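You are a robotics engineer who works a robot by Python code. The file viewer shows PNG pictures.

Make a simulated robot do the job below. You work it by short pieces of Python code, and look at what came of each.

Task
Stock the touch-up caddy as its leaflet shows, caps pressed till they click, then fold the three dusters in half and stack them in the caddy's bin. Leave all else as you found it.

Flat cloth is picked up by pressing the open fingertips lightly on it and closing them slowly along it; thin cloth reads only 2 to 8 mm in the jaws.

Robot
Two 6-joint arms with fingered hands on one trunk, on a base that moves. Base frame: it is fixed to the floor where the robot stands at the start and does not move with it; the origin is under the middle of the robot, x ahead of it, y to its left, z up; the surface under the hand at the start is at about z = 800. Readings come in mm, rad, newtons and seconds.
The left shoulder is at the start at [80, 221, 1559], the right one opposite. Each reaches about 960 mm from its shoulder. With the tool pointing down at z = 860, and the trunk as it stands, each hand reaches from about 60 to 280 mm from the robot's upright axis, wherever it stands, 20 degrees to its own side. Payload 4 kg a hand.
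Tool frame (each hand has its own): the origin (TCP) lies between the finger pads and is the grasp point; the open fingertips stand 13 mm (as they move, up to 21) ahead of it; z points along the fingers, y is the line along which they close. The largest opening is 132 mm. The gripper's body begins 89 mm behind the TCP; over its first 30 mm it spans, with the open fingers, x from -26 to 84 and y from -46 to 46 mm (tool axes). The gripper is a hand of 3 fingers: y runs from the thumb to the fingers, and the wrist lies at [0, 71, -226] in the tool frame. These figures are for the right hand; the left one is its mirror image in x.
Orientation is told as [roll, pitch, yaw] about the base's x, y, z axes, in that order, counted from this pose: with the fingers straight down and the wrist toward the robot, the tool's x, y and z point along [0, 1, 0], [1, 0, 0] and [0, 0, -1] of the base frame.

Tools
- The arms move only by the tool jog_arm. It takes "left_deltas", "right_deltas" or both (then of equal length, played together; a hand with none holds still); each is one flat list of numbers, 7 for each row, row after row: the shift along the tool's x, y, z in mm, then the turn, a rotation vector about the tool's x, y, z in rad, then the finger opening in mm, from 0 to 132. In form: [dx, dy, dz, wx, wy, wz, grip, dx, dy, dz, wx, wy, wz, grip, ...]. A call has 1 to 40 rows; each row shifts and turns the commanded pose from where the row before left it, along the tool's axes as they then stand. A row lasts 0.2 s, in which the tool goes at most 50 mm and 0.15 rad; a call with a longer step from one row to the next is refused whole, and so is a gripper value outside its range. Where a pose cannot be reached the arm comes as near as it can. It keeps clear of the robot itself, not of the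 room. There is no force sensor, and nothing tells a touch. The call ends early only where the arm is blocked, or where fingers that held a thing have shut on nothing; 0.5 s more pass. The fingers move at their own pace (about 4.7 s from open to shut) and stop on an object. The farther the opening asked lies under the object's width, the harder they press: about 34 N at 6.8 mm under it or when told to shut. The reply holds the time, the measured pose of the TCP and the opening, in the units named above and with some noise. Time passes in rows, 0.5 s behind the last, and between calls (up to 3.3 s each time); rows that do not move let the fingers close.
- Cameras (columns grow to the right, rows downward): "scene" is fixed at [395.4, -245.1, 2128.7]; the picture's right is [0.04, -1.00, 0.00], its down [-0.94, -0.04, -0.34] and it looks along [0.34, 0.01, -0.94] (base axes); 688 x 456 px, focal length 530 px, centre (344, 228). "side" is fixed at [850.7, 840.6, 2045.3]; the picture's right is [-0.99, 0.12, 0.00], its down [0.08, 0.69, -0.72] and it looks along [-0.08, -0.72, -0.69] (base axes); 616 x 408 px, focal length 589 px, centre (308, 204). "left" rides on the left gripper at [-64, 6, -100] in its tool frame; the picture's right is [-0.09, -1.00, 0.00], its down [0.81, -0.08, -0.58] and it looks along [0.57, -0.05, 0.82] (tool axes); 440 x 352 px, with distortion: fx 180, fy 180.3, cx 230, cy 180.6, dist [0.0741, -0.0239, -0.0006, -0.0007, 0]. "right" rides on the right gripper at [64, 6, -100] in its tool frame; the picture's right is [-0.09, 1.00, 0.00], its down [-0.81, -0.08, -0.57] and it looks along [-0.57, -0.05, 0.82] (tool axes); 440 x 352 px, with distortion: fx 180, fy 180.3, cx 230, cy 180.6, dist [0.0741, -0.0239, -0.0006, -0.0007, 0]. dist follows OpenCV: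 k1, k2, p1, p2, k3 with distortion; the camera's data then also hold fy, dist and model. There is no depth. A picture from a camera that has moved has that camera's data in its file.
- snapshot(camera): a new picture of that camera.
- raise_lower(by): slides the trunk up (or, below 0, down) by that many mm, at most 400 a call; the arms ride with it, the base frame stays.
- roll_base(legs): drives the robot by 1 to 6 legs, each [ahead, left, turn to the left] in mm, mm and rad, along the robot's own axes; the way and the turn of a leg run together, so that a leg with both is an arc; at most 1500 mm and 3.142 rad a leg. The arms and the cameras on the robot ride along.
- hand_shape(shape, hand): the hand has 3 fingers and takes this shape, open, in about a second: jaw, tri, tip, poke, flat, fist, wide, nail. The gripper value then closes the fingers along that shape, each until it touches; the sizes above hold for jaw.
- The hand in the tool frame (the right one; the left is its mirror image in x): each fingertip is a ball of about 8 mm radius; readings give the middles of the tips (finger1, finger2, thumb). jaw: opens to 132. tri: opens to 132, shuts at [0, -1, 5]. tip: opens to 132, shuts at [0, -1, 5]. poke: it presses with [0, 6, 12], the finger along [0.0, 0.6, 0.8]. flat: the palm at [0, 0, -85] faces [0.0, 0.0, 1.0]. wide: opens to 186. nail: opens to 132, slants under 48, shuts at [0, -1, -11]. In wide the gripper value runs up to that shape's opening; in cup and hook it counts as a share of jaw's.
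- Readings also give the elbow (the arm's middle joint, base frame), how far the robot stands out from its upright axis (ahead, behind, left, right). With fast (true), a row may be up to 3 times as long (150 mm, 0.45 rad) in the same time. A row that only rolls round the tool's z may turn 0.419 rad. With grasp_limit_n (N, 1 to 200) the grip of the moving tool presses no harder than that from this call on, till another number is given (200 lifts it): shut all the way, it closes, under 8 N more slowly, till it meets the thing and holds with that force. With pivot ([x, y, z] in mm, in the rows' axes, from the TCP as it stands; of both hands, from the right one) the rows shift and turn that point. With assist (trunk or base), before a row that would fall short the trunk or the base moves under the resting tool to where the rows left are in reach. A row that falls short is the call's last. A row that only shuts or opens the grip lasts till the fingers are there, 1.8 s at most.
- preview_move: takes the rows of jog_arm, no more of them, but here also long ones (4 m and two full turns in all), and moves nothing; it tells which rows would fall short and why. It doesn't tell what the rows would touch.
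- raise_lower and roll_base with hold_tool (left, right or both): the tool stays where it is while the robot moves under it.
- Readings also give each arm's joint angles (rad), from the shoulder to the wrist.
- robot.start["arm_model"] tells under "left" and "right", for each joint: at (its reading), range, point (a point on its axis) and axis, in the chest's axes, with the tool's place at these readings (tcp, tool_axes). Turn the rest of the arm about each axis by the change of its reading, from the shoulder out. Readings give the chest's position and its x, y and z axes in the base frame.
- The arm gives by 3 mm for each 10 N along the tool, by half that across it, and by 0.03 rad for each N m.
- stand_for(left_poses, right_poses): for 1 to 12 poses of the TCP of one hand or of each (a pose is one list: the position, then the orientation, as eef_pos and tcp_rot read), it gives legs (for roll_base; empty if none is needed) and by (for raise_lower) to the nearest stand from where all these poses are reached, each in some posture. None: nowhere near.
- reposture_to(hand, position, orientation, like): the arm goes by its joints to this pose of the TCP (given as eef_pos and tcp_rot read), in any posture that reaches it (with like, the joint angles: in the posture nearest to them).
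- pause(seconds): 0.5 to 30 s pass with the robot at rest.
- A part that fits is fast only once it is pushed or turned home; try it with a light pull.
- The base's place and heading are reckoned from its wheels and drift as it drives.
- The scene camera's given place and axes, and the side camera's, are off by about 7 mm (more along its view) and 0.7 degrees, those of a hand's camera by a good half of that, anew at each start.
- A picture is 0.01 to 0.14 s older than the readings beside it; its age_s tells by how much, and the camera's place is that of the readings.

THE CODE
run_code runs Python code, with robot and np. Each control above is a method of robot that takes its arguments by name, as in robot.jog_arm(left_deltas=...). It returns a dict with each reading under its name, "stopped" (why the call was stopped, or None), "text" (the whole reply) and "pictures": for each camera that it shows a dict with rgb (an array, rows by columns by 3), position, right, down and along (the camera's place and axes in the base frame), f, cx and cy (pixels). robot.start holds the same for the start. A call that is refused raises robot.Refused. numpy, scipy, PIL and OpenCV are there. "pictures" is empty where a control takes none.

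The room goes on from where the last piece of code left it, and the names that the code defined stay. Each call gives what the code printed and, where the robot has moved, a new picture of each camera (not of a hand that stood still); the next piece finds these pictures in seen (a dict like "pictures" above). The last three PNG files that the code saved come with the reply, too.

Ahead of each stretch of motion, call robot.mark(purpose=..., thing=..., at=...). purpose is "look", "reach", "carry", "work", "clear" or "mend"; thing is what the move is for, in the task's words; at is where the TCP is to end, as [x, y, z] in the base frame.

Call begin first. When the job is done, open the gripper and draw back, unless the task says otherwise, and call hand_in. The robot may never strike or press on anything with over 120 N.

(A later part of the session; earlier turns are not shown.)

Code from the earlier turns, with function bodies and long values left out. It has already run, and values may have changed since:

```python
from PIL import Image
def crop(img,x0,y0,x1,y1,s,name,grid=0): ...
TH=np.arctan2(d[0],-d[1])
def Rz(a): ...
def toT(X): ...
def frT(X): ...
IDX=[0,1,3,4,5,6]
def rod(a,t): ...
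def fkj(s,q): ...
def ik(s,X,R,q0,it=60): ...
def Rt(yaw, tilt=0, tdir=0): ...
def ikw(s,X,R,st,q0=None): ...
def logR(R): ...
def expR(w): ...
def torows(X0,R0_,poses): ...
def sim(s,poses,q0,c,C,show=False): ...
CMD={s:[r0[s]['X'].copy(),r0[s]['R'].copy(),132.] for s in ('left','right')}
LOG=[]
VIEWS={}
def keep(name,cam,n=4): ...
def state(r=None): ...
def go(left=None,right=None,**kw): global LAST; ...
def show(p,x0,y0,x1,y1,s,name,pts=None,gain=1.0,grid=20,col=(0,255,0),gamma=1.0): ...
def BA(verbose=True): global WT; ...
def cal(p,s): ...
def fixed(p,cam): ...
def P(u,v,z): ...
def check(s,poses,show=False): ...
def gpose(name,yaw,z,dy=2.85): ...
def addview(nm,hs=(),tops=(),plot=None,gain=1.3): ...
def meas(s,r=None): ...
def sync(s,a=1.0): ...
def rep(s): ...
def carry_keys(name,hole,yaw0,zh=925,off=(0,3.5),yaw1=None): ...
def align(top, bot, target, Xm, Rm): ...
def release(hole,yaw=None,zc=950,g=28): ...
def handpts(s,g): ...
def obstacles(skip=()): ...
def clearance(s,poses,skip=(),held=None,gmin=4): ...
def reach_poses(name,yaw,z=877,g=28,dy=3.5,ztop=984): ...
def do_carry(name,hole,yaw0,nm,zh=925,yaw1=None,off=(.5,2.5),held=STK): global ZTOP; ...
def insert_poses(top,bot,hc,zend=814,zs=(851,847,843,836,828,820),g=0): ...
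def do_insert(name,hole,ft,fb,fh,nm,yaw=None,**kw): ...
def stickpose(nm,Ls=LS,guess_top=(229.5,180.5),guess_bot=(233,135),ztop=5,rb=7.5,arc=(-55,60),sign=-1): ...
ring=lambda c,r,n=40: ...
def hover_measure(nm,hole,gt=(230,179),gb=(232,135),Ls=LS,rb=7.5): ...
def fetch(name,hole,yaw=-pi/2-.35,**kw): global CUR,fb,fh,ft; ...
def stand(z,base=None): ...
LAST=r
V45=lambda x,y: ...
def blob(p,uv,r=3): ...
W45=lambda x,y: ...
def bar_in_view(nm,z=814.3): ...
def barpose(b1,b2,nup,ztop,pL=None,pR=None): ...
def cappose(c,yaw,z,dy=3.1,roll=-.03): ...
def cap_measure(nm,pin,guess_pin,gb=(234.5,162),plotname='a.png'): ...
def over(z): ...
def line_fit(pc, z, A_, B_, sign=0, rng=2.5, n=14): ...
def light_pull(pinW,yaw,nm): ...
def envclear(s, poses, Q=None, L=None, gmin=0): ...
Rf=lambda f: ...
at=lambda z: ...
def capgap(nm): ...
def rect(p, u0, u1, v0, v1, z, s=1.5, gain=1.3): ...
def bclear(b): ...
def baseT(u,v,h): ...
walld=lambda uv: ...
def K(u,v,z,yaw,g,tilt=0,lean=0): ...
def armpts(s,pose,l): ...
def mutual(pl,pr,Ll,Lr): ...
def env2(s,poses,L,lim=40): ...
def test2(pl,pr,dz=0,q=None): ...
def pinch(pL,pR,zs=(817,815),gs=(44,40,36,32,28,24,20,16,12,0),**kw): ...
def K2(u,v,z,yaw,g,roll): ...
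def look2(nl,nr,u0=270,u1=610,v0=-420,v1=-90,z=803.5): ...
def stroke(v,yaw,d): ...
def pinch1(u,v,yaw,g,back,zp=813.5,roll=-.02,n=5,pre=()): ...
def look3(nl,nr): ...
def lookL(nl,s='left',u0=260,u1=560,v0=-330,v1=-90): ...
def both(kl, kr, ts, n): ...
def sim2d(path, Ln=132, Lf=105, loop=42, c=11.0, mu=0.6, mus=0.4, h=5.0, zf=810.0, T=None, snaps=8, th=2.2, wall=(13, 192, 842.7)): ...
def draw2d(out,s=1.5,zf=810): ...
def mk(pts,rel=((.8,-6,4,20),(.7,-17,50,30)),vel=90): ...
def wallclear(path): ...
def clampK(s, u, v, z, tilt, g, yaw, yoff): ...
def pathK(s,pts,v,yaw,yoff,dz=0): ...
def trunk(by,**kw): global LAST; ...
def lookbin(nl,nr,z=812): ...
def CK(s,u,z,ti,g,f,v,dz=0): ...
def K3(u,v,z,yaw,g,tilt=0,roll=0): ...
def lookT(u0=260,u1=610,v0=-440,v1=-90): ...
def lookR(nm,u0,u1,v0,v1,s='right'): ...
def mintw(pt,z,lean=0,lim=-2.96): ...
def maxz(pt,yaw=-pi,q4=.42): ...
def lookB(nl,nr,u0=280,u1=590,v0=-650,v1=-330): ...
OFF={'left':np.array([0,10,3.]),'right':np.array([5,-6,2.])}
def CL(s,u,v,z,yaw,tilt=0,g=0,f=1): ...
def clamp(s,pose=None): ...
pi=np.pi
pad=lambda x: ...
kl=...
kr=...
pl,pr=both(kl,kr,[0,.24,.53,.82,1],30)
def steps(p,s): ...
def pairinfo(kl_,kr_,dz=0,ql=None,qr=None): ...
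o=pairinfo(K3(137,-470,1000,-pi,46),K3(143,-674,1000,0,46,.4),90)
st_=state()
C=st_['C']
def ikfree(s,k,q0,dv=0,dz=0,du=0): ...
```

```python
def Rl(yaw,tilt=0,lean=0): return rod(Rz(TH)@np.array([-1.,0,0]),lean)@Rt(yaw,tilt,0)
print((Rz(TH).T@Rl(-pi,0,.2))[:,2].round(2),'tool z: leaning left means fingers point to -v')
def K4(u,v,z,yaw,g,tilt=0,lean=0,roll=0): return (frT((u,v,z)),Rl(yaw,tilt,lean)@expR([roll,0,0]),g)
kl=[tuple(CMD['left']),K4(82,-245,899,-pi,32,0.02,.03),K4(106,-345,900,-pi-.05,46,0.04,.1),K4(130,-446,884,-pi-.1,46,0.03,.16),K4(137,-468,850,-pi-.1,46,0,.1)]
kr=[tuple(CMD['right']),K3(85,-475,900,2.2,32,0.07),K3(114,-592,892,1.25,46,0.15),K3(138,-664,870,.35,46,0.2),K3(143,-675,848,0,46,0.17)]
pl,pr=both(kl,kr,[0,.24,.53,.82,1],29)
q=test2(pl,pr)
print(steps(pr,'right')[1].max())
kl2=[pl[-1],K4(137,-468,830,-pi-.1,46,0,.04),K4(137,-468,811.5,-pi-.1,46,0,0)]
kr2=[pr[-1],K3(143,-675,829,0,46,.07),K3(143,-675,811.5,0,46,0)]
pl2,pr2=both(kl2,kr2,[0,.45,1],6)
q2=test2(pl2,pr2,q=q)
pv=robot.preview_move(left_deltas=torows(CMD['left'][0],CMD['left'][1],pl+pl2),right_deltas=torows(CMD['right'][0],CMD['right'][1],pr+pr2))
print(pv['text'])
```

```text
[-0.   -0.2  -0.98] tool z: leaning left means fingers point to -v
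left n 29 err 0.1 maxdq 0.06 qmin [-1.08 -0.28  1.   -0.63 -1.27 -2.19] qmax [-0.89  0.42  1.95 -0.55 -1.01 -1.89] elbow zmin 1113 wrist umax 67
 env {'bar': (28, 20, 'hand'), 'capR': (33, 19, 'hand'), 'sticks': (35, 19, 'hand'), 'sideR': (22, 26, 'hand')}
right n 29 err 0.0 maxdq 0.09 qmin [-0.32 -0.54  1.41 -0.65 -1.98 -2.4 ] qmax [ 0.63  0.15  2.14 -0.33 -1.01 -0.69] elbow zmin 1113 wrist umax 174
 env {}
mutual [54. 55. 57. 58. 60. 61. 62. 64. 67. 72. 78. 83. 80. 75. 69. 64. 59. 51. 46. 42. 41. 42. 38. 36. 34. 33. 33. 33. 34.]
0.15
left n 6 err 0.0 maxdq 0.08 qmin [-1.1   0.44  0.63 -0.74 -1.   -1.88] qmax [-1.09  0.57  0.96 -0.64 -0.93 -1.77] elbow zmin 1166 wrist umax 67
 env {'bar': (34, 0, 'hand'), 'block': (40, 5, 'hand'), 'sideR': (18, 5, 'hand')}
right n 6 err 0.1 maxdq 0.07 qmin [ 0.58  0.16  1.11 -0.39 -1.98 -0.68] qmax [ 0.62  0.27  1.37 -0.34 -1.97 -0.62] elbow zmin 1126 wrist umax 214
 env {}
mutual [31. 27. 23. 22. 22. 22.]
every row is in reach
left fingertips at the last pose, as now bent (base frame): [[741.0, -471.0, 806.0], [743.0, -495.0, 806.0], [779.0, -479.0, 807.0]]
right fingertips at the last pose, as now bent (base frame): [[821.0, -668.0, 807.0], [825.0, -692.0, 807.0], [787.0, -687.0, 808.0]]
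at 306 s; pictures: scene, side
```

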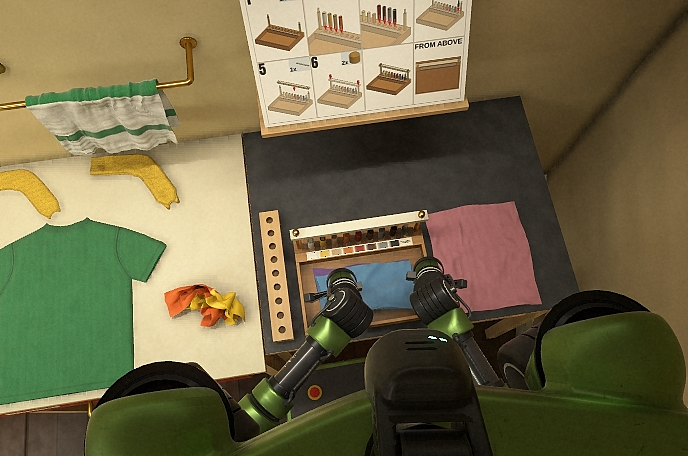

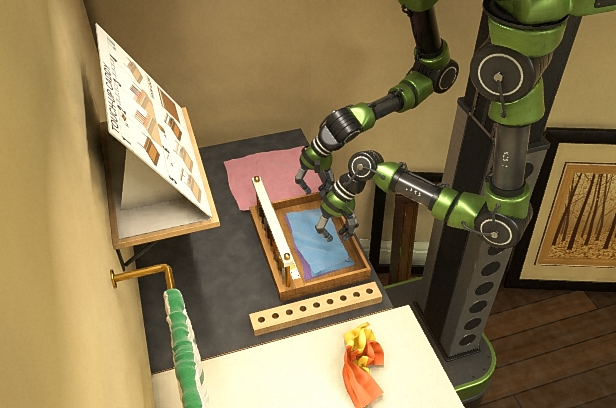

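```python
def test3(pl,pr,q,dz,full=False):
    st_=state(); o={}
    for s,p_ in (('left',pl),('right',pr)):
        Q,L=sim(s,p_,q[s],st_['chest']+[0,0,dz],st_['C'],show=full); env2(s,p_,L); o[s]=(Q,L)
    mutual(pl,pr,o['left'][1],o['right'][1]); return {s:o[s][0][-1] for s in o}
kl3=[K4(137,-468,905,-pi-.1,0),K4(138,-466,955,-pi-.08,0,.08,.07),K4(145,-430,1000,-pi-.04,0,.15,.1),K4(160,-290,1005,-pi,0,.15,.05),K4(178,-185,990,-pi,0,.15,0),K4(180,-160,960,-pi,0,.15)]
kr3=[K4(143,-675,905,0,0),K4(142,-673,955,0,0,.24),K4(145,-637,1000,0,0,.44),K4(160,-497,1005,0,0,.5),K4(178,-392,990,0,0,.45),K4(180,-367,960,0,0,.38)]
a,b=both(kl3,kr3,[0,.15,.33,.62,.85,1],24); q3=test3(a,b,q2,92)
kl4=[a[-1],K4(130,-160,905,-pi,0,.15),K4(85,-160,862,-pi,0,.16),K4(64,-160,848,-pi,0,.18)]
kr4=[b[-1],K4(130,-367,905,0,0,.28),K4(85,-367,862,0,0,.22),K4(62,-367,848,0,0,.2)]
a2,b2=both(kl4,kr4,[0,.4,.8,1],12); q4=test3(a2,b2,q3,92)
for z,u,t in ((850,56,.2),(865,42,.3),(892,36,.42),(830,58,.12),(860,68,.22)):
    print(z,u,t,ikfree('right',K3(u,-362,z,0,0,t),q4['right'],0,92),ikfree('left',K3(u,-178,z,-pi,0,-.07),q4['left'],0,92))
```

```text
left n 24 err 0.0 maxdq 0.09 qmin [-1.12 -0.18  0.71 -0.74 -1.19 -2.34] qmax [-0.62  0.54  1.82 -0.57 -0.92 -1.79] elbow zmin 1205 wrist umax 77
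 env {'bar': (18, 23, 'hand'), 'sticks': (29, 23, 'hand')}
right n 24 err 0.1 maxdq 0.10 qmin [-0.16 -0.21  1.17 -0.38 -1.99 -0.72] qmax [ 0.66  0.25  1.98  0.05 -1.96  0.17] elbow zmin 1205 wrist umax 207
 env {'bar': (19, 23, 'hand'), 'capR': (24, 23, 'hand'), 'sticks': (30, 23, 'hand')}
mutual [19. 18. 18. 19. 22. 25. 28. 35. 43. 52. 64. 75. 85. 84. 83. 81. 80. 78. 77. 77. 77. 77. 77. 77.]
left n 12 err 0.0 maxdq 0.07 qmin [-0.94 -0.32  1.53 -0.95 -0.91 -2.31] qmax [-0.63 -0.19  1.75 -0.59 -0.83 -1.68] elbow zmin 1206 wrist umax 71
 env {'bar': (19, 0, 'hand'), 'sticks': (30, 0, 'hand'), 'front': (19, 11, 'hand')}
right n 12 err 0.1 maxdq 0.03 qmin [-0.2  -0.24  1.55  0.06 -1.96  0.17] qmax [-0.16 -0.11  1.74  0.1  -1.8   0.2 ] elbow zmin 1205 wrist umax 159
 env {'bar': (22, 0, 'hand'), 'capR': (26, 0, 'hand'), 'sticks': (32, 0, 'hand'), 'front': (17, 11, 'hand'), 'sideR': (28, 11, 'hand')}
mutual [77. 77. 77. 77. 76. 76. 76. 76. 76. 76. 76. 76.]
850 56 0.2 (array([-0.22, -0.25,  1.56,  0.11, -1.8 ,  0.22]), np.float64(0.0), np.float64(0.0)) (array([-0.84, -0.24,  1.54, -0.57, -0.93, -2.04]), np.float64(0.0), np.float64(0.0))
865 42 0.3 (array([-0.26, -0.36,  1.7 ,  0.1 , -1.72,  0.26]), np.float64(0.0), np.float64(0.0)) (array([-0.88, -0.28,  1.61, -0.57, -0.99, -2.03]), np.float64(0.0), np.float64(0.0))
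892 36 0.42 (array([-0.31, -0.46,  1.84,  0.08, -1.65,  0.3 ]), np.float64(0.0), np.float64(0.0)) (array([-0.9 , -0.31,  1.72, -0.55, -1.06, -2.06]), np.float64(0.0), np.float64(0.0))
830 58 0.12 (array([-0.21, -0.18,  1.43,  0.12, -1.82,  0.21]), np.float64(0.0), np.float64(0.0)) (array([-0.83, -0.21,  1.45, -0.6 , -0.88, -2.01]), np.float64(0.0), np.float64(0.0))
860 68 0.22 (array([-0.22, -0.24,  1.59,  0.1 , -1.81,  0.22]), np.float64(0.0), np.float64(0.0)) (array([-0.81, -0.23,  1.56, -0.55, -0.94, -2.1 ]), np.float64(0.0), np.float64(0.0))
at 306 s; pictures: none, as the robot has not moved
```

```python
pl,pr=both(kl,kr,[0,.24,.53,.82,1],30); print(steps(pr,'right')[1].max())
robot.mark(purpose='reach',thing='pink duster',at=[float(x) for x in frT((140,-571,812))])
r=go(pl,pr)
keep('l5','left',6); keep('r5','right',6); keep('sd','side',8); keep('sc','scene',8)
A=[rect(cal(VIEWS['l5'],'left'),-30,310,-730,-400,802,1.6,1.1),rect(cal(VIEWS['r5'],'right'),-30,310,-730,-400,802,1.6,1.0)]
B=[rect(fixed(VIEWS['sd'],'side'),-30,310,-730,-400,802,1.6,1.1),rect(fixed(VIEWS['sc'],'scene'),-30,310,-730,-400,802,1.6,1.3)]
Image.fromarray(np.vstack([np.hstack(A),np.hstack(B)])).save('b.png')
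```

```text
0.145
left at [ 136.5 -467.4  849.7] err [-0.5  0.6 -0.3] rot [-0.003  0.    -0.001] w 45.1 tips [[-12.0, 30.7, 6.3], [11.7, 30.9, 4.7], [0.0, -32.1, 3.4]] t 313.6 chest z 1489.1
right at [ 141.9 -675.5  848.9] err [-1.1 -0.5  0.9] rot [ 0.     0.002 -0.003] w 44.7 tips [[12.0, 30.7, 7.0], [-11.9, 30.3, 6.0], [-0.4, -32.1, 4.7]] t 313.6 chest z 1489.1
at 314 s; pictures: scene, right, left, side, b.png
```

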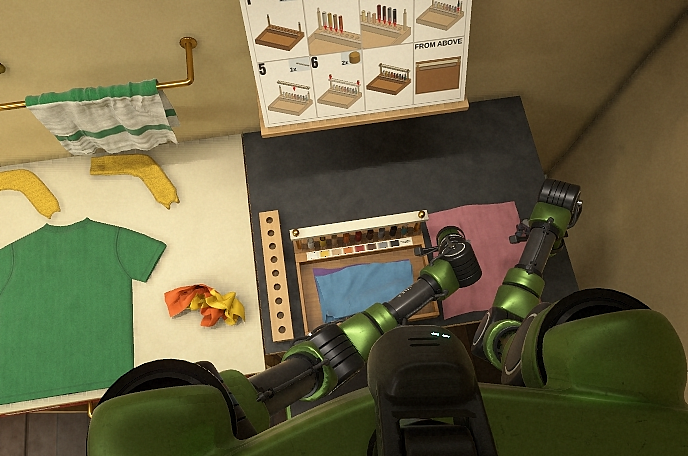

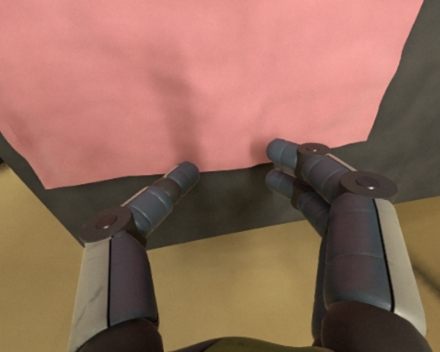

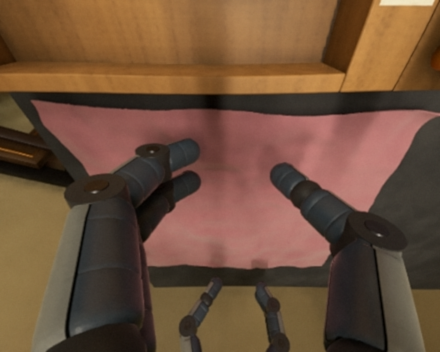

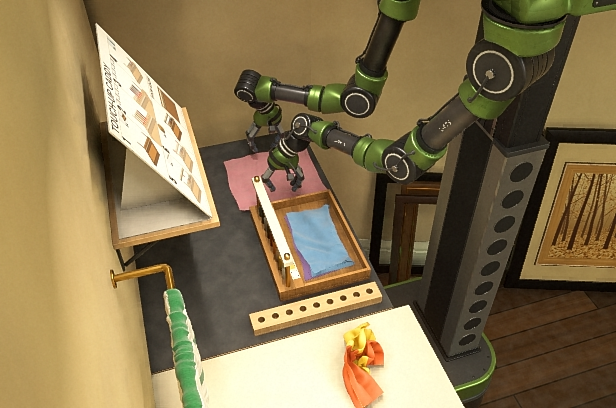

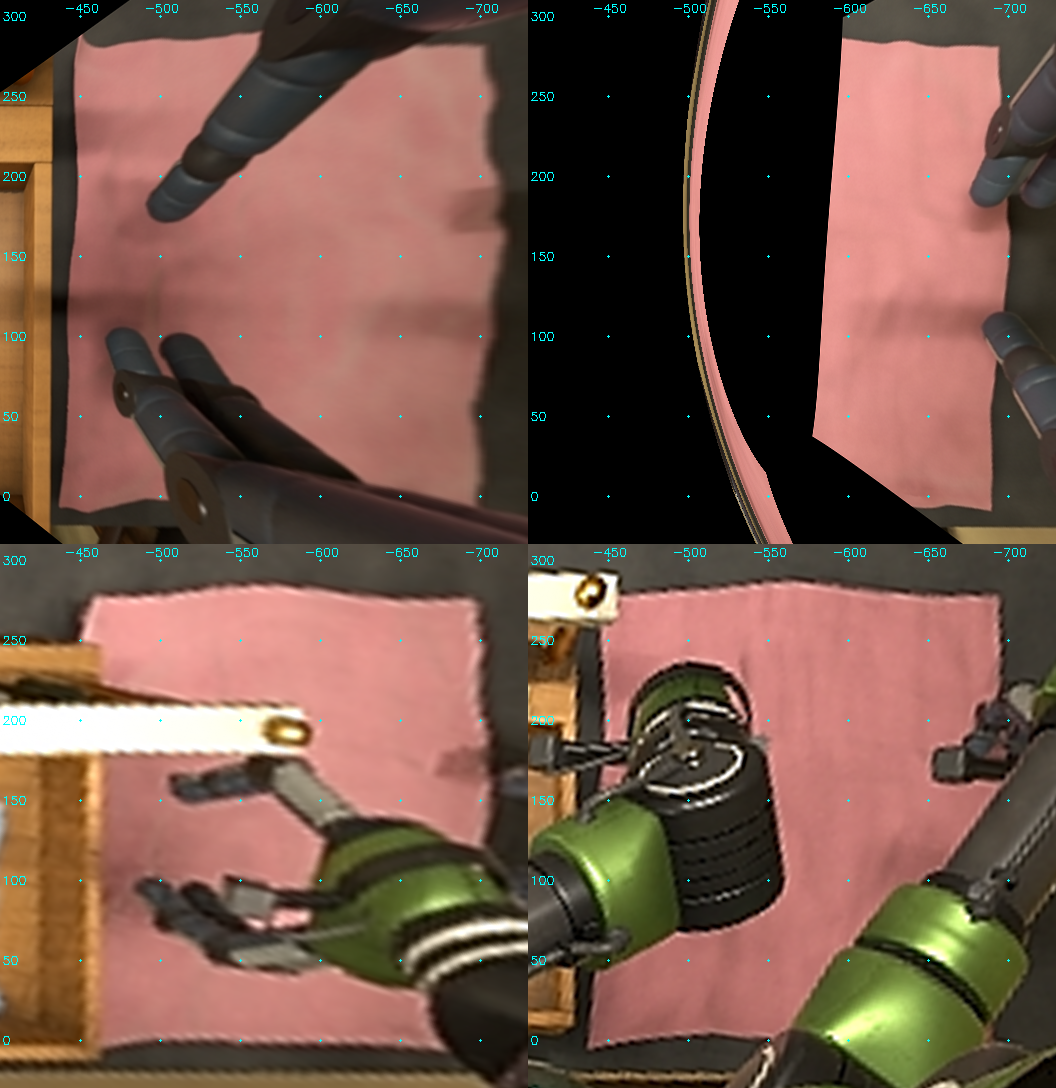

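```python
for l in LOG:
    s_=state(l)
    for s in ('left','right'):
        X=toT(s_[s]['X'])
        if X[2]<818 and l['time']>150:
            R=s_[s]['R']; print(l['time'],s,X.round(1),'roll %.3f lean %.3f'%(-R[2,1],-R[2,0]),'yaw %.2f'%np.arctan2(*(Rz(TH).T@R[:,1])[1::-1]),'w',s_[s]['w'],'tipz',(s_[s]['tips']@R.T+s_[s]['X'])[:,2].round(1),'y',s_[s]['tips'][:,1].round(1))
```

```text
167.3 right [ 526.9 -404.4  815. ] roll -0.030 lean -0.002 yaw 2.59 w 26.8 tipz [810.3 810.5 810.6] y [ 21.   20.2 -21.7]
168.7 right [ 527.6 -404.4  815.1] roll -0.026 lean -0.002 yaw 2.59 w 5.9 tipz [810.1 810.1 811.5] y [ 10.5  10.  -13.1]
192.8 left [ 435.4 -157.5  815.2] roll -0.030 lean 0.002 yaw -3.14 w 27.6 tipz [811.  811.7 810.5] y [ 21.5  20.7 -21.8]
192.8 right [ 435.2 -355.4  815.7] roll -0.028 lean -0.003 yaw 3.09 w 27.9 tipz [811.4 810.6 811.5] y [ 21.5  22.  -23.6]
194.5 left [ 441.7 -157.7  813.6] roll -0.005 lean -0.002 yaw -3.14 w 11.8 tipz [811.1 810.6 811.9] y [ 9.9  9.8 -6.9]
194.5 right [ 441.  -355.6  813.8] roll -0.002 lean 0.002 yaw 3.08 w 12.2 tipz [810.2 811.7 814.4] y [ 7.9  8.7 -7.4]
198.5 left [ 355.  -157.4  815.1] roll -0.017 lean 0.002 yaw -3.14 w 31.6 tipz [810.  811.2 810.5] y [ 24.6  23.3 -25.8]
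198.5 right [ 352.5 -353.9  813.4] roll -0.019 lean -0.003 yaw 3.09 w 26.3 tipz [810.6 809.6 811.5] y [ 17.3  16.2 -17.6]
203.8 left [ 391.8 -159.4  813.9] roll -0.021 lean -0.000 yaw 3.05 w 6.2 tipz [813.1 811.5 812.6] y [ -4.7  -2.9 -13.9]
203.8 right [ 370.1 -354.7  813.1] roll -0.021 lean -0.002 yaw 3.03 w 11.8 tipz [811.1 811.4 811.5] y [ -2.5  -5.6 -20.9]
209.9 left [ 380.4 -166.   816.2] roll 0.003 lean -0.002 yaw 3.02 w 106.6 tipz [808.4 808.6 809.2] y [ 61.4  56.4 -51.1]
217.3 left [ 411.3 -171.   813.9] roll -0.000 lean 0.000 yaw 3.02 w 11.1 tipz [810.  809.8 815.5] y [23.6 21.5  5.4]
253.7 right [ 426.3 -153.4  813.3] roll -0.002 lean -0.005 yaw 3.00 w 121.7 tipz [808.2 807.5 807.1] y [ 64.8  68.4 -65.6]
261.4 right [ 438.2 -445.4  813.5] roll 0.004 lean 0.002 yaw 2.98 w 14.6 tipz [809.2 810.4 812.7] y [17.  20.4  0.8]
274.8 left [ 439.3 -394.3  815.3] roll 0.003 lean 0.003 yaw 2.89 w 38.9 tipz [811.  810.  812.1] y [ 27.5  27.1 -28.2]
274.8 right [ 441.9 -591.3  816.5] roll 0.019 lean -0.002 yaw 2.72 w 30.8 tipz [809.6 811.1 812.5] y [ 26.5  23.2 -23.9]
277.6 left [ 439.8 -394.2  814.3] roll 0.002 lean 0.003 yaw 2.89 w 9.1 tipz [810.3 810.6 813.2] y [19.8 17.6  2.2]
277.6 right [ 441.6 -590.7  815. ] roll 0.017 lean -0.002 yaw 2.71 w 0.0 tipz [809.9 810.9 813.3] y [10.8  6.1  0.5]
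279.4 left [ 440.2 -394.3  814.6] roll 0.002 lean 0.002 yaw 2.89 w 7.5 tipz [810.6 809.2 813.5] y [19.8 19.3  2.2]
282.8 left [ 439.9 -394.2  814.6] roll 0.002 lean 0.002 yaw 2.89 w 7.4 tipz [810.6 809.9 813.5] y [19.8 17.6  2.2]
282.8 right [ 441.8 -584.2  813.3] roll -0.019 lean -0.002 yaw 2.72 w 7.9 tipz [811.5 810.6 812.3] y [  3.3  -1.6 -12.7]
at 314 s; pictures: none, as the robot has not moved
```

```python
kl2=[tuple(CMD['left']),K4(138,-470,830,-pi-.1,46,0,.04,-.008),K4(138,-471,812,-pi-.1,46,0,0,-.014)]
kr2=[tuple(CMD['right']),K3(143.5,-674,829,0,46,.07,-.008),K3(143.5,-674,812,0,46,0,-.014)]
pl2,pr2=both(kl2,kr2,[0,.42,1],7)
q2=test2(pl2,pr2)
r=go(pl2,pr2)
def tipz():
    s_=state()
    for s in ('left','right'):
        R=s_[s]['R']; print(s,toT(s_[s]['X']).round(1),'roll %.3f lean %.3f'%(-R[2,1],-R[2,0]),'w',s_[s]['w'],'tipz',(s_[s]['tips']@R.T+s_[s]['X'])[:,2].round(1),'y',s_[s]['tips'][:,1].round(1),'q',np.array(s_[s]['q'])[IDX].round(2))
tipz()
keep('l6','left',4); keep('r6','right',4)
a=show(VIEWS['l6'],120,90,340,270,2.7,'a.png',gain=1.2); b=show(VIEWS['r6'],120,90,340,270,2.7,'a.png',gain=1.0); Image.fromarray(np.hstack([a,b])).save('a.png')
```

```text
left n 7 err 0.1 maxdq 0.08 qmin [-1.1   0.43  0.62 -0.72 -1.   -1.89] qmax [-1.09  0.58  0.97 -0.64 -0.93 -1.78] elbow zmin 1165 wrist umax 71
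 env {'bar': (34, 0, 'hand'), 'sideR': (21, 3, 'hand')}
right n 7 err 0.0 maxdq 0.06 qmin [ 0.58  0.15  1.14 -0.38 -1.99 -0.68] qmax [ 0.62  0.26  1.39 -0.34 -1.97 -0.62] elbow zmin 1124 wrist umax 211
 env {}
mutual [32. 28. 23. 22. 21. 20. 20.]
left at [ 138.2 -470.9  815. ] err [0.2 0.1 3. ] rot [ 0.003 -0.004 -0.   ] w 46.1 tips [[-11.5, 32.1, 5.0], [11.7, 30.9, 4.7], [0.0, -32.1, 3.4]] t 315.6 chest z 1489.3
right at [ 142.8 -674.1  815.1] err [-0.7 -0.1  3.1] rot [-0.003  0.002 -0.003] w 45.0 tips [[12.0, 31.3, 5.1], [-11.9, 30.3, 6.0], [-0.4, -32.1, 4.7]] t 315.6 chest z 1489.3
left [ 138.2 -470.9  815. ] roll -0.010 lean 0.003 w 46.1 tipz [810.4 810.6 811.3] y [ 32.1  30.9 -32.1] q [-1.11  0.57  0.66 -0.72 -0.95 -1.79]
right [ 142.8 -674.1  815.1] roll -0.012 lean 0.003 w 45.0 tipz [810.3 809.5 810. ] y [ 31.3  30.3 -32.1] q [ 0.58  0.24  1.17 -0.39 -1.98 -0.63]
at 316 s; pictures: scene, right, left, side, a.png
```

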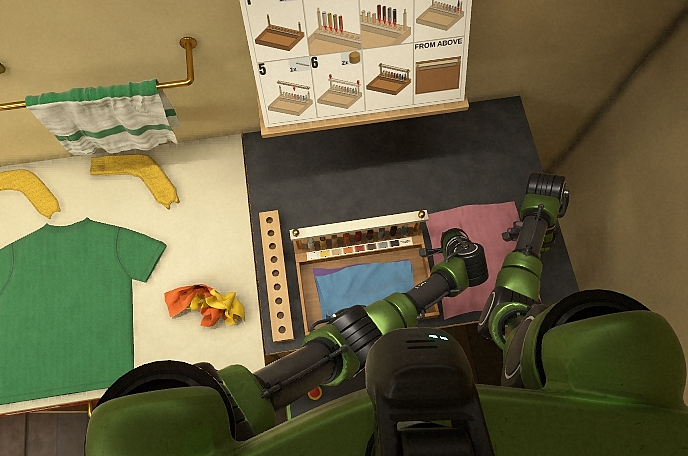

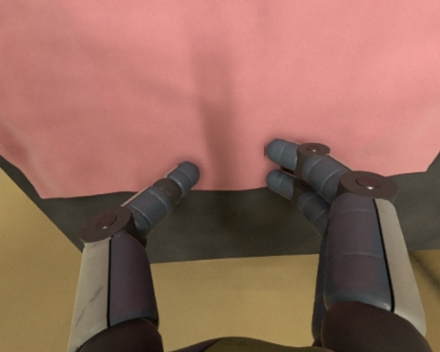

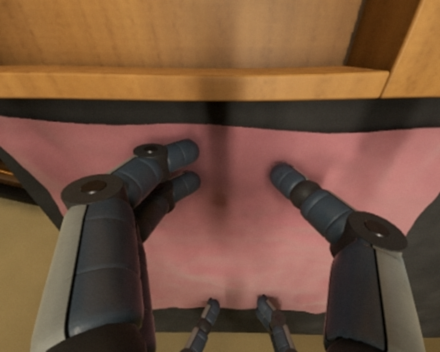

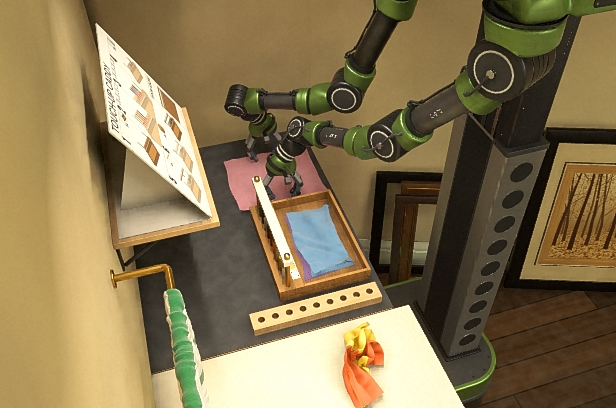

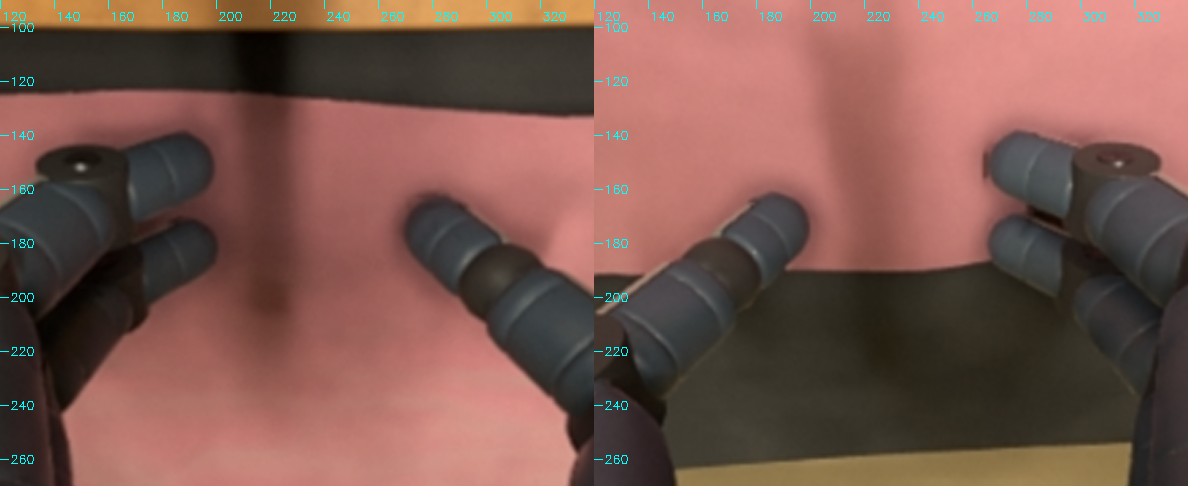

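```python
a=(CMD['left'][0]+[0,0,-.5],CMD['left'][1],0.); b=(CMD['right'][0]+[0,0,-.5],CMD['right'][1],0.)
r=go([a]*10,[b]*10,grasp_limit_n=15)
tipz()
keep('l7','left',4); keep('r7','right',4)
a=show(VIEWS['l7'],120,90,340,270,2.7,'a.png',gain=1.2); b=show(VIEWS['r7'],120,90,340,270,2.7,'a.png',gain=1.0); Image.fromarray(np.hstack([a,b])).save('a.png')
A=[rect(cal(VIEWS['l7'],'left'),-30,310,-730,-400,802,1.6,1.1),rect(cal(VIEWS['r7'],'right'),-30,310,-730,-400,802,1.6,1.0)]
keep('sd','side',8); keep('sc','scene',8)
B=[rect(fixed(VIEWS['sd'],'side'),-30,310,-730,-400,802,1.6,1.1),rect(fixed(VIEWS['sc'],'scene'),-30,310,-730,-400,802,1.6,1.3)]
Image.fromarray(np.vstack([np.hstack(A),np.hstack(B)])).save('b.png')
```

```text
left at [ 137.7 -471.9  814. ] err [-0.3 -0.9  2.5] rot [0.    0.002 0.002] w 8.8 tips [[-12.3, 23.8, 3.9], [11.6, 22.5, 3.8], [0.5, 5.1, 0.3]] t 320.6 chest z 1489.1
right at [ 143.9 -673.6  814.5] err [0.4 0.4 3. ] rot [ 0.     0.    -0.001] w 5.3 tips [[11.7, 3.5, 4.8], [-11.7, 10.8, 2.4], [0.0, -4.4, 1.0]] t 320.6 chest z 1489.1
left [ 137.7 -471.9  814. ] roll -0.016 lean 0.000 w 8.8 tipz [810.5 810.6 813.8] y [23.8 22.5  5.1] q [-1.11  0.57  0.65 -0.72 -0.95 -1.79]
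right [ 143.9 -673.6  814.5] roll -0.014 lean 0.000 w 5.3 tipz [809.7 812.3 813.4] y [ 3.5 10.8 -4.4] q [ 0.58  0.24  1.17 -0.39 -1.98 -0.63]
at 321 s; pictures: scene, right, left, side, a.png, b.png
```

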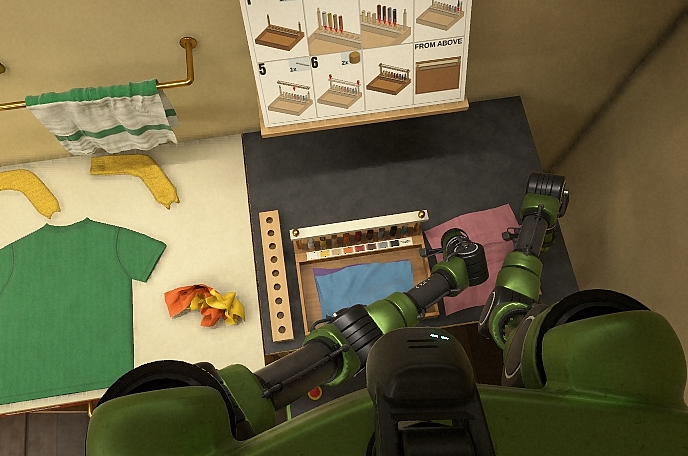

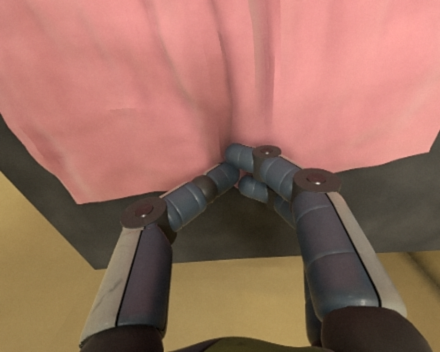

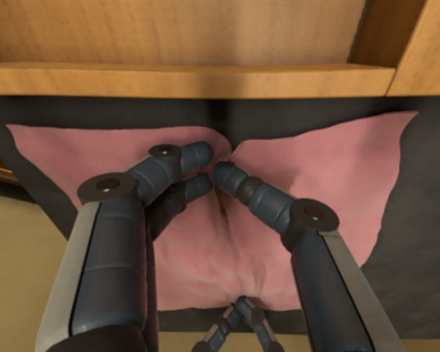

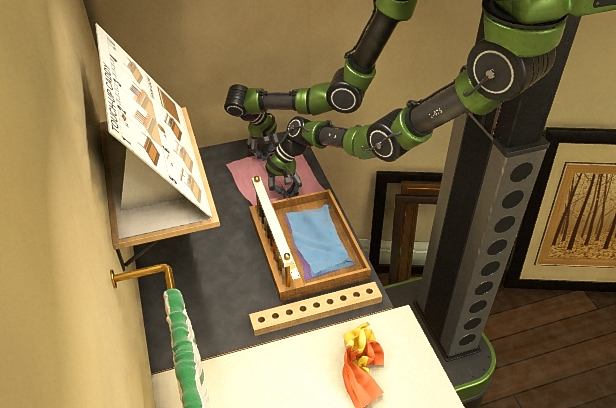

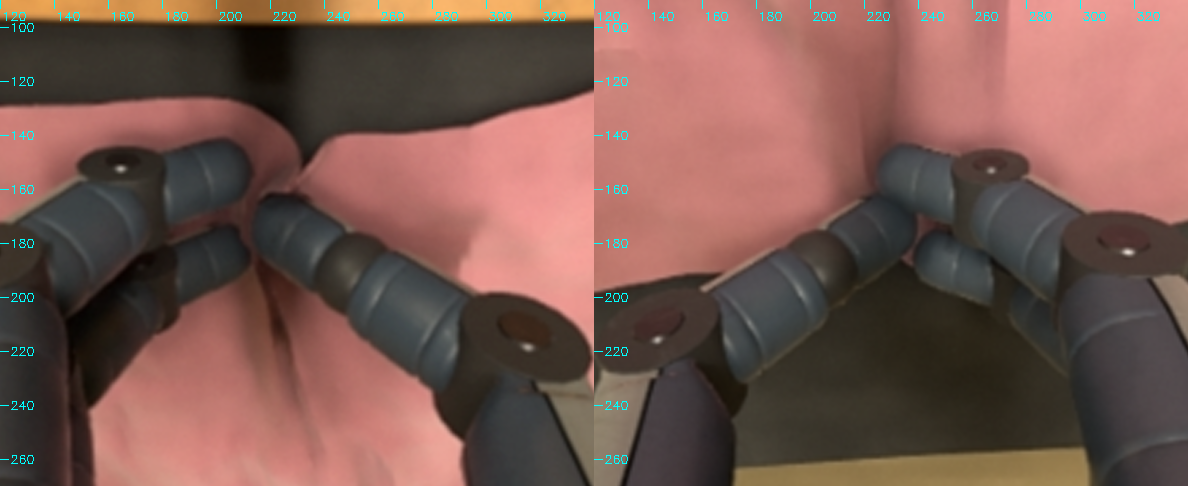

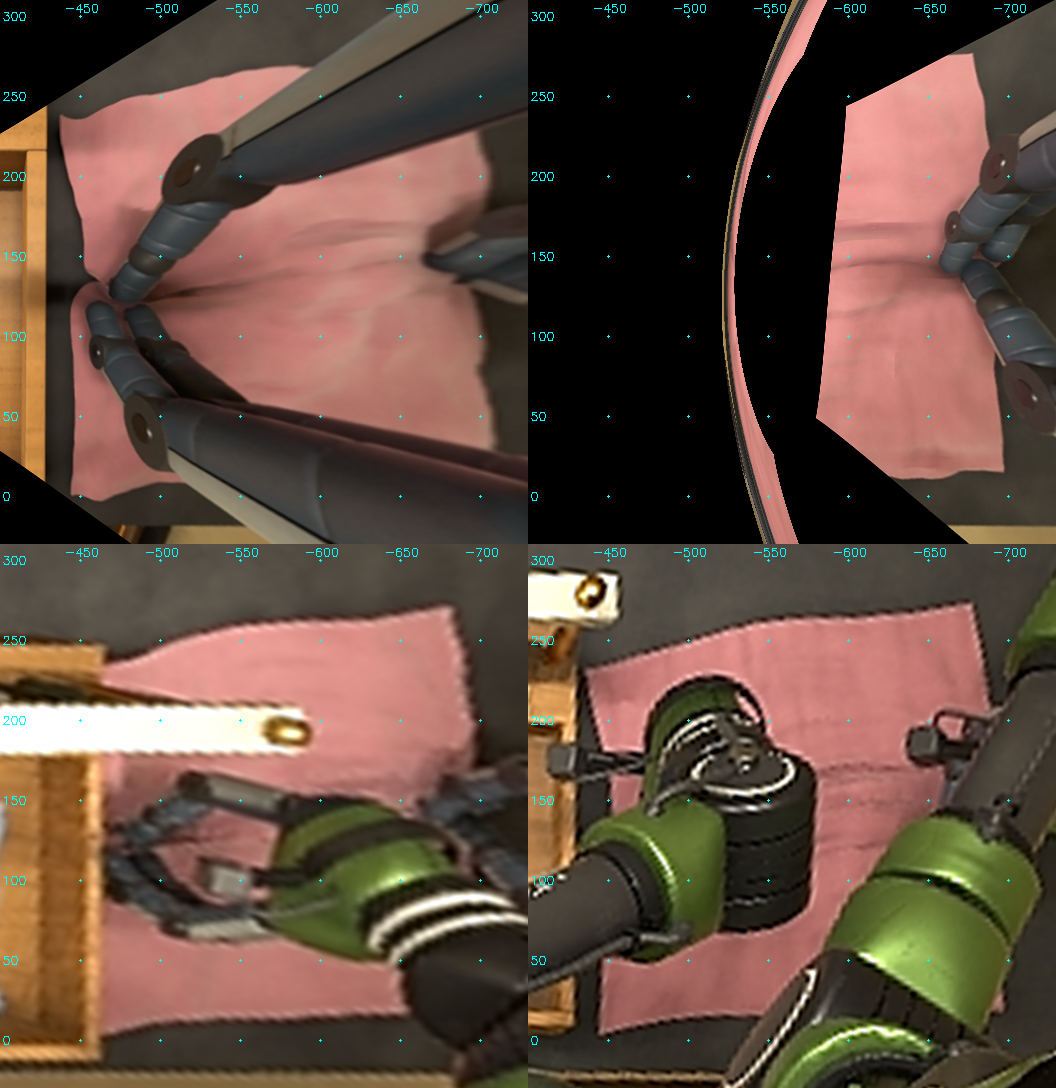

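```python
robot.mark(purpose='carry',thing='pink duster',at=[float(x) for x in frT((62,-262,848))])
r=trunk(28)
tipz()
keep('l8','left',4); keep('r8','right',4)
a=show(VIEWS['l8'],120,90,340,330,2.7,'a.png',gain=1.2); b=show(VIEWS['r8'],120,60,340,300,2.7,'a.png',gain=1.0); Image.fromarray(np.hstack([a,b])).save('a.png')
```

```text
trunk rose 28.3 None
 meas [ 138.21 -471.01  838.8 ] err [ 0.21 -0.01 -0.7 ] [ 0.002 -0.     0.002]
 meas [ 143.75 -674.34  839.9 ] err [ 0.25 -0.34  0.4 ] [-0.002  0.    -0.001]
left [ 138.2 -471.   838.8] roll -0.014 lean 0.002 w 8.3 tipz [835.7 835.3 838.6] y [22.4 22.5  5.1] q [-1.11  0.57  0.65 -0.72 -0.94 -1.78]
right [ 143.8 -674.3  839.9] roll -0.014 lean 0.002 w 1.3 tipz [835.2 838.  839.4] y [ 1.   9.7 -2.8] q [ 0.58  0.24  1.16 -0.39 -1.97 -0.62]
at 322 s; pictures: scene, right, left, side, a.png
```

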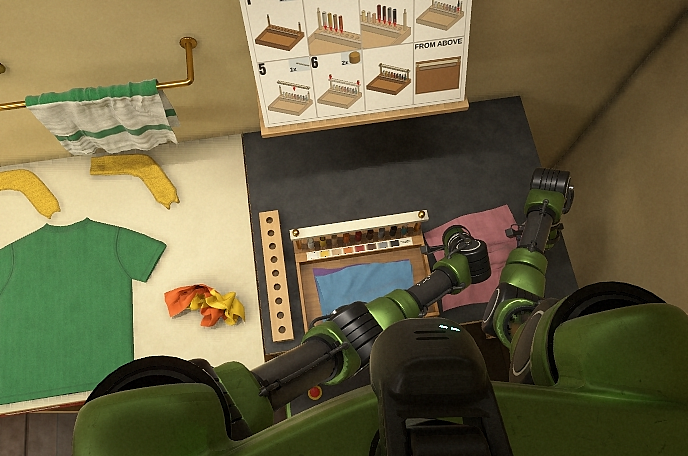

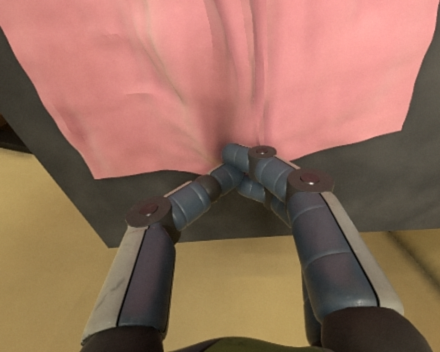

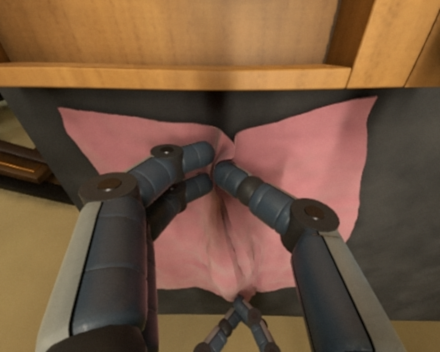

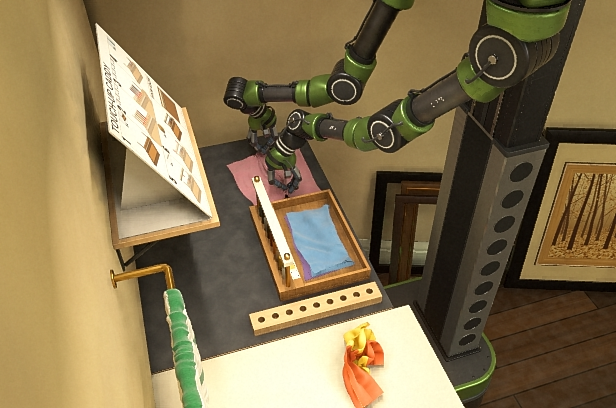

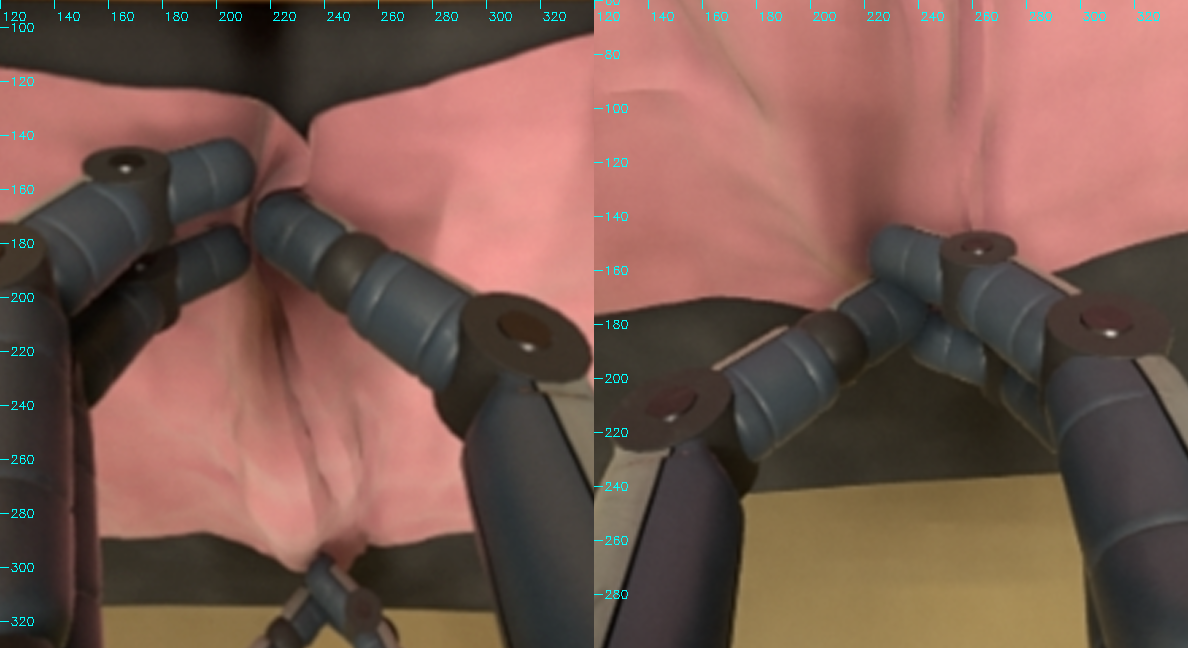

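```python
keep('l8','left',8); keep('r8','right',8); keep('sd','side',8); keep('sc','scene',8)
A=[rect(cal(VIEWS['l8'],'left'),-30,310,-730,-400,802,1.6,1.1),rect(cal(VIEWS['r8'],'right'),-30,310,-730,-400,802,1.6,1.0)]
B=[rect(fixed(VIEWS['sd'],'side'),-30,310,-730,-400,802,1.6,1.1),rect(fixed(VIEWS['sc'],'scene'),-30,310,-730,-400,802,1.6,1.3)]
Image.fromarray(np.vstack([np.hstack(A),np.hstack(B)])).save('b.png')
show(VIEWS['l8'],170,240,310,330,8,'a.png',gain=1.4)
im=VIEWS['r8']['rgb'].astype(float); g=im[...,0]*.5+im[...,1]*.5; g=np.clip((g-130)*3,0,255); crop(np.dstack([g]*3),60,0,440,220,3,'c.png',20)
```

```text
at 322 s; pictures: b.png, a.png, c.png
```

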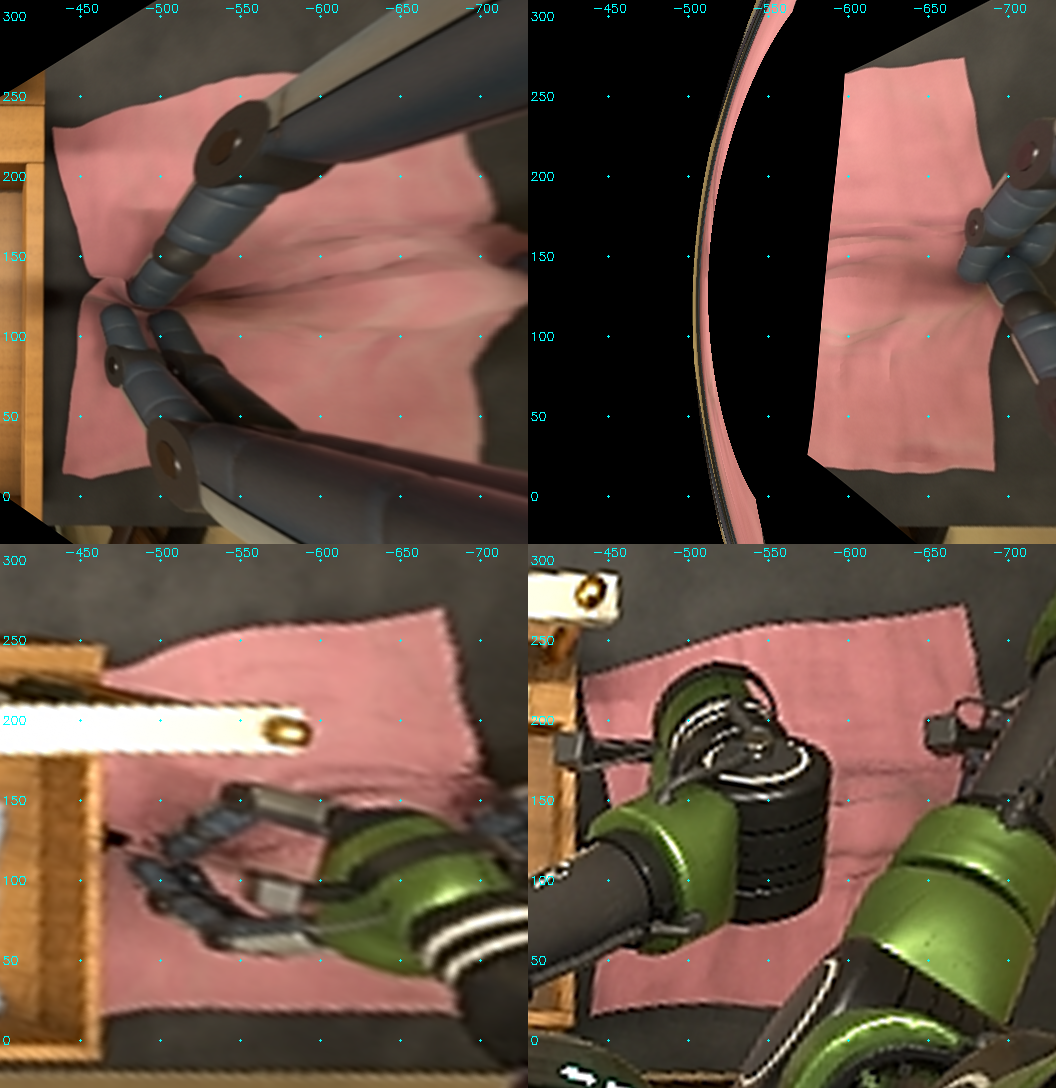

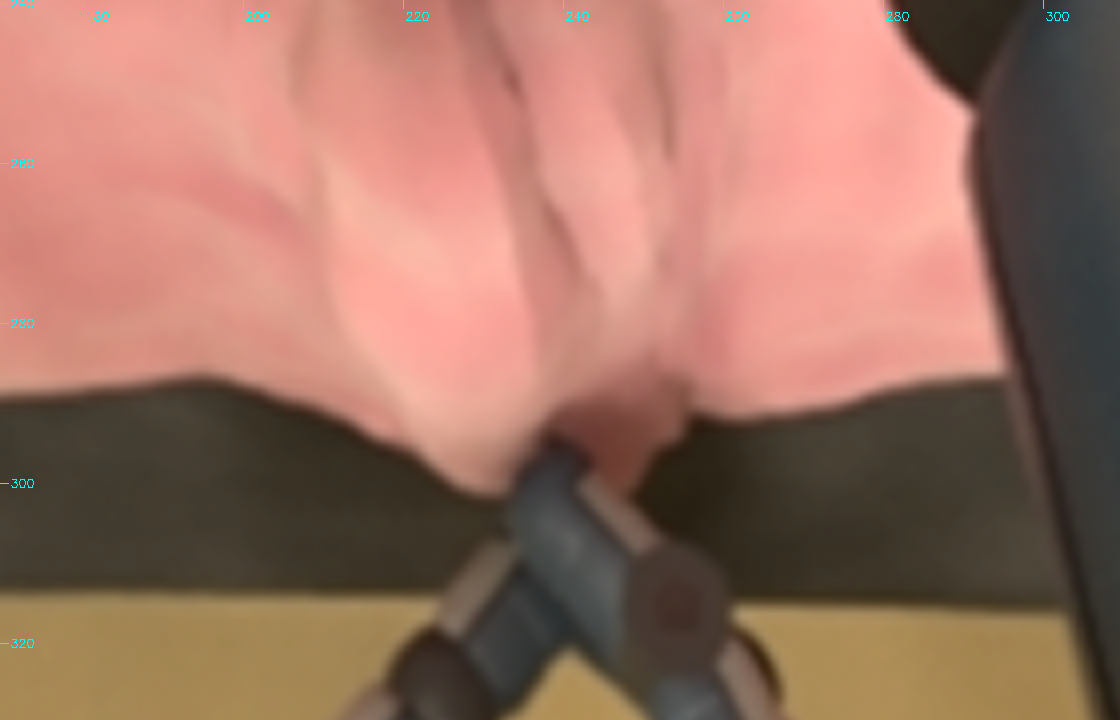

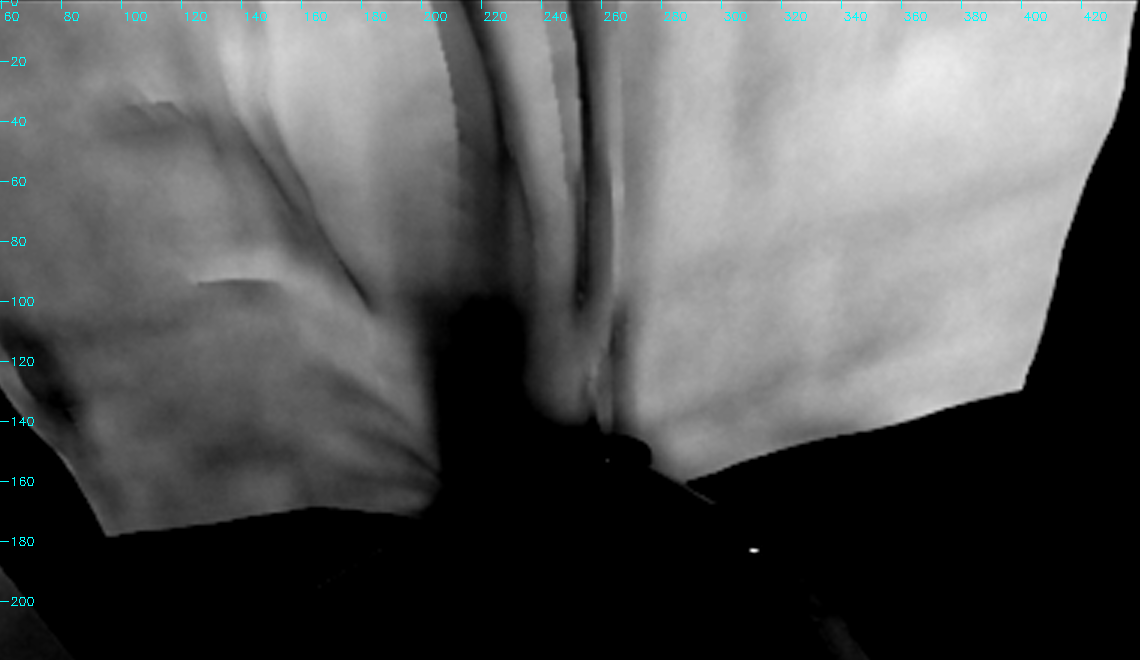

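```python
OFF['left']=np.array([0,14.,2.]); print(clamp('left'))
def CL4(s,u,v,z,yaw,tilt=0,lean=0,g=0,f=1):
    R=Rl(yaw,tilt,lean); return (frT((u,v,z))-R@(OFF[s]*[f,f,1]),R,g)
c0=clamp('left')
kl=[tuple(CMD['left']),CL4('left',c0[0],c0[1],c0[2],-pi-.1,0,.1),CL4('left',c0[0],c0[1],c0[2],-pi-.1,0,.14)]
kr=[tuple(CMD['right']),K3(147,-663,838,.05,34,0,-.016),K3(148,-660,813,.06,34,0,-.018)]
pl,pr=both(kl,kr,[0,.5,1],11); pr=[(a[0],a[1],34.) for a in pr]
q=test2(pl,pr); print([round(toT(a[0])[2]) for a in pr])
```

```text
[ 124.043 -469.6    837.696]
left n 11 err 0.0 maxdq 0.04 qmin [-1.1   0.44  0.64 -0.72 -0.93 -1.78] qmax [-1.08  0.57  0.84 -0.68 -0.87 -1.77] elbow zmin 1196 wrist umax 71
 env {'bar': (34, 10, 'hand'), 'capR': (40, 10, 'hand'), 'sideR': (23, 10, 'hand')}
right n 11 err 0.1 maxdq 0.03 qmin [ 0.54  0.24  1.05 -0.39 -1.97 -0.64] qmax [ 0.58  0.26  1.16 -0.38 -1.88 -0.61] elbow zmin 1162 wrist umax 214
 env {}
mutual [21. 22. 23. 26. 28. 30. 31. 32. 32. 33. 34.]
[839, 839, 839, 839, 838, 837, 833, 828, 822, 816, 813]
at 322 s; pictures: none, as the robot has not moved
```

```python
robot.mark(purpose='mend',thing='pink duster (pinch its right edge anew)',at=[float(x) for x in pr[-1][0]])
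r=go(pl,pr)
tipz()
keep('l9','left',6); keep('r9','right',6)
a=show(VIEWS['l9'],160,210,320,340,3.7,'a.png',gain=1.3); b=show(VIEWS['r9'],140,90,320,236,3.3,'a.png',gain=1.0); H=min(len(a),len(b)); Image.fromarray(np.hstack([a[:H],b[:H]])).save('a.png')
A=[rect(cal(VIEWS['l9'],'left'),-30,310,-730,-400,802,1.6,1.1),rect(cal(VIEWS['r9'],'right'),-30,310,-730,-400,802,1.6,1.0)]
Image.fromarray(np.hstack(A)).save('b.png')
```

```text
left at [ 137.8 -470.4  839.5] err [-0.2  0.3 -0.4] rot [ 0.003 -0.     0.002] w 8.2 tips [[-11.9, 22.4, 3.4], [11.6, 22.5, 3.8], [-0.2, 5.4, -0.2]] t 325.0 chest z 1517.5
right at [ 147.8 -660.5  815.2] err [-0.2 -0.5  2.2] rot [ 0.002  0.006 -0.002] w 34.7 tips [[12.2, 25.2, 5.3], [-11.8, 25.3, 5.2], [-0.2, -25.5, 3.8]] t 325.0 chest z 1517.5
left [ 137.8 -470.4  839.5] roll 0.014 lean -0.136 w 8.2 tipz [834.2 837.  839.6] y [22.4 22.5  5.4] q [-1.08  0.44  0.85 -0.68 -0.88 -1.77]
right [ 147.8 -660.5  815.2] roll -0.012 lean -0.002 w 34.7 tipz [810.2 810.3 811.1] y [ 25.2  25.3 -25.5] q [ 0.55  0.25  1.07 -0.39 -1.89 -0.62]
at 325 s; pictures: scene, right, left, side, a.png, b.png
```

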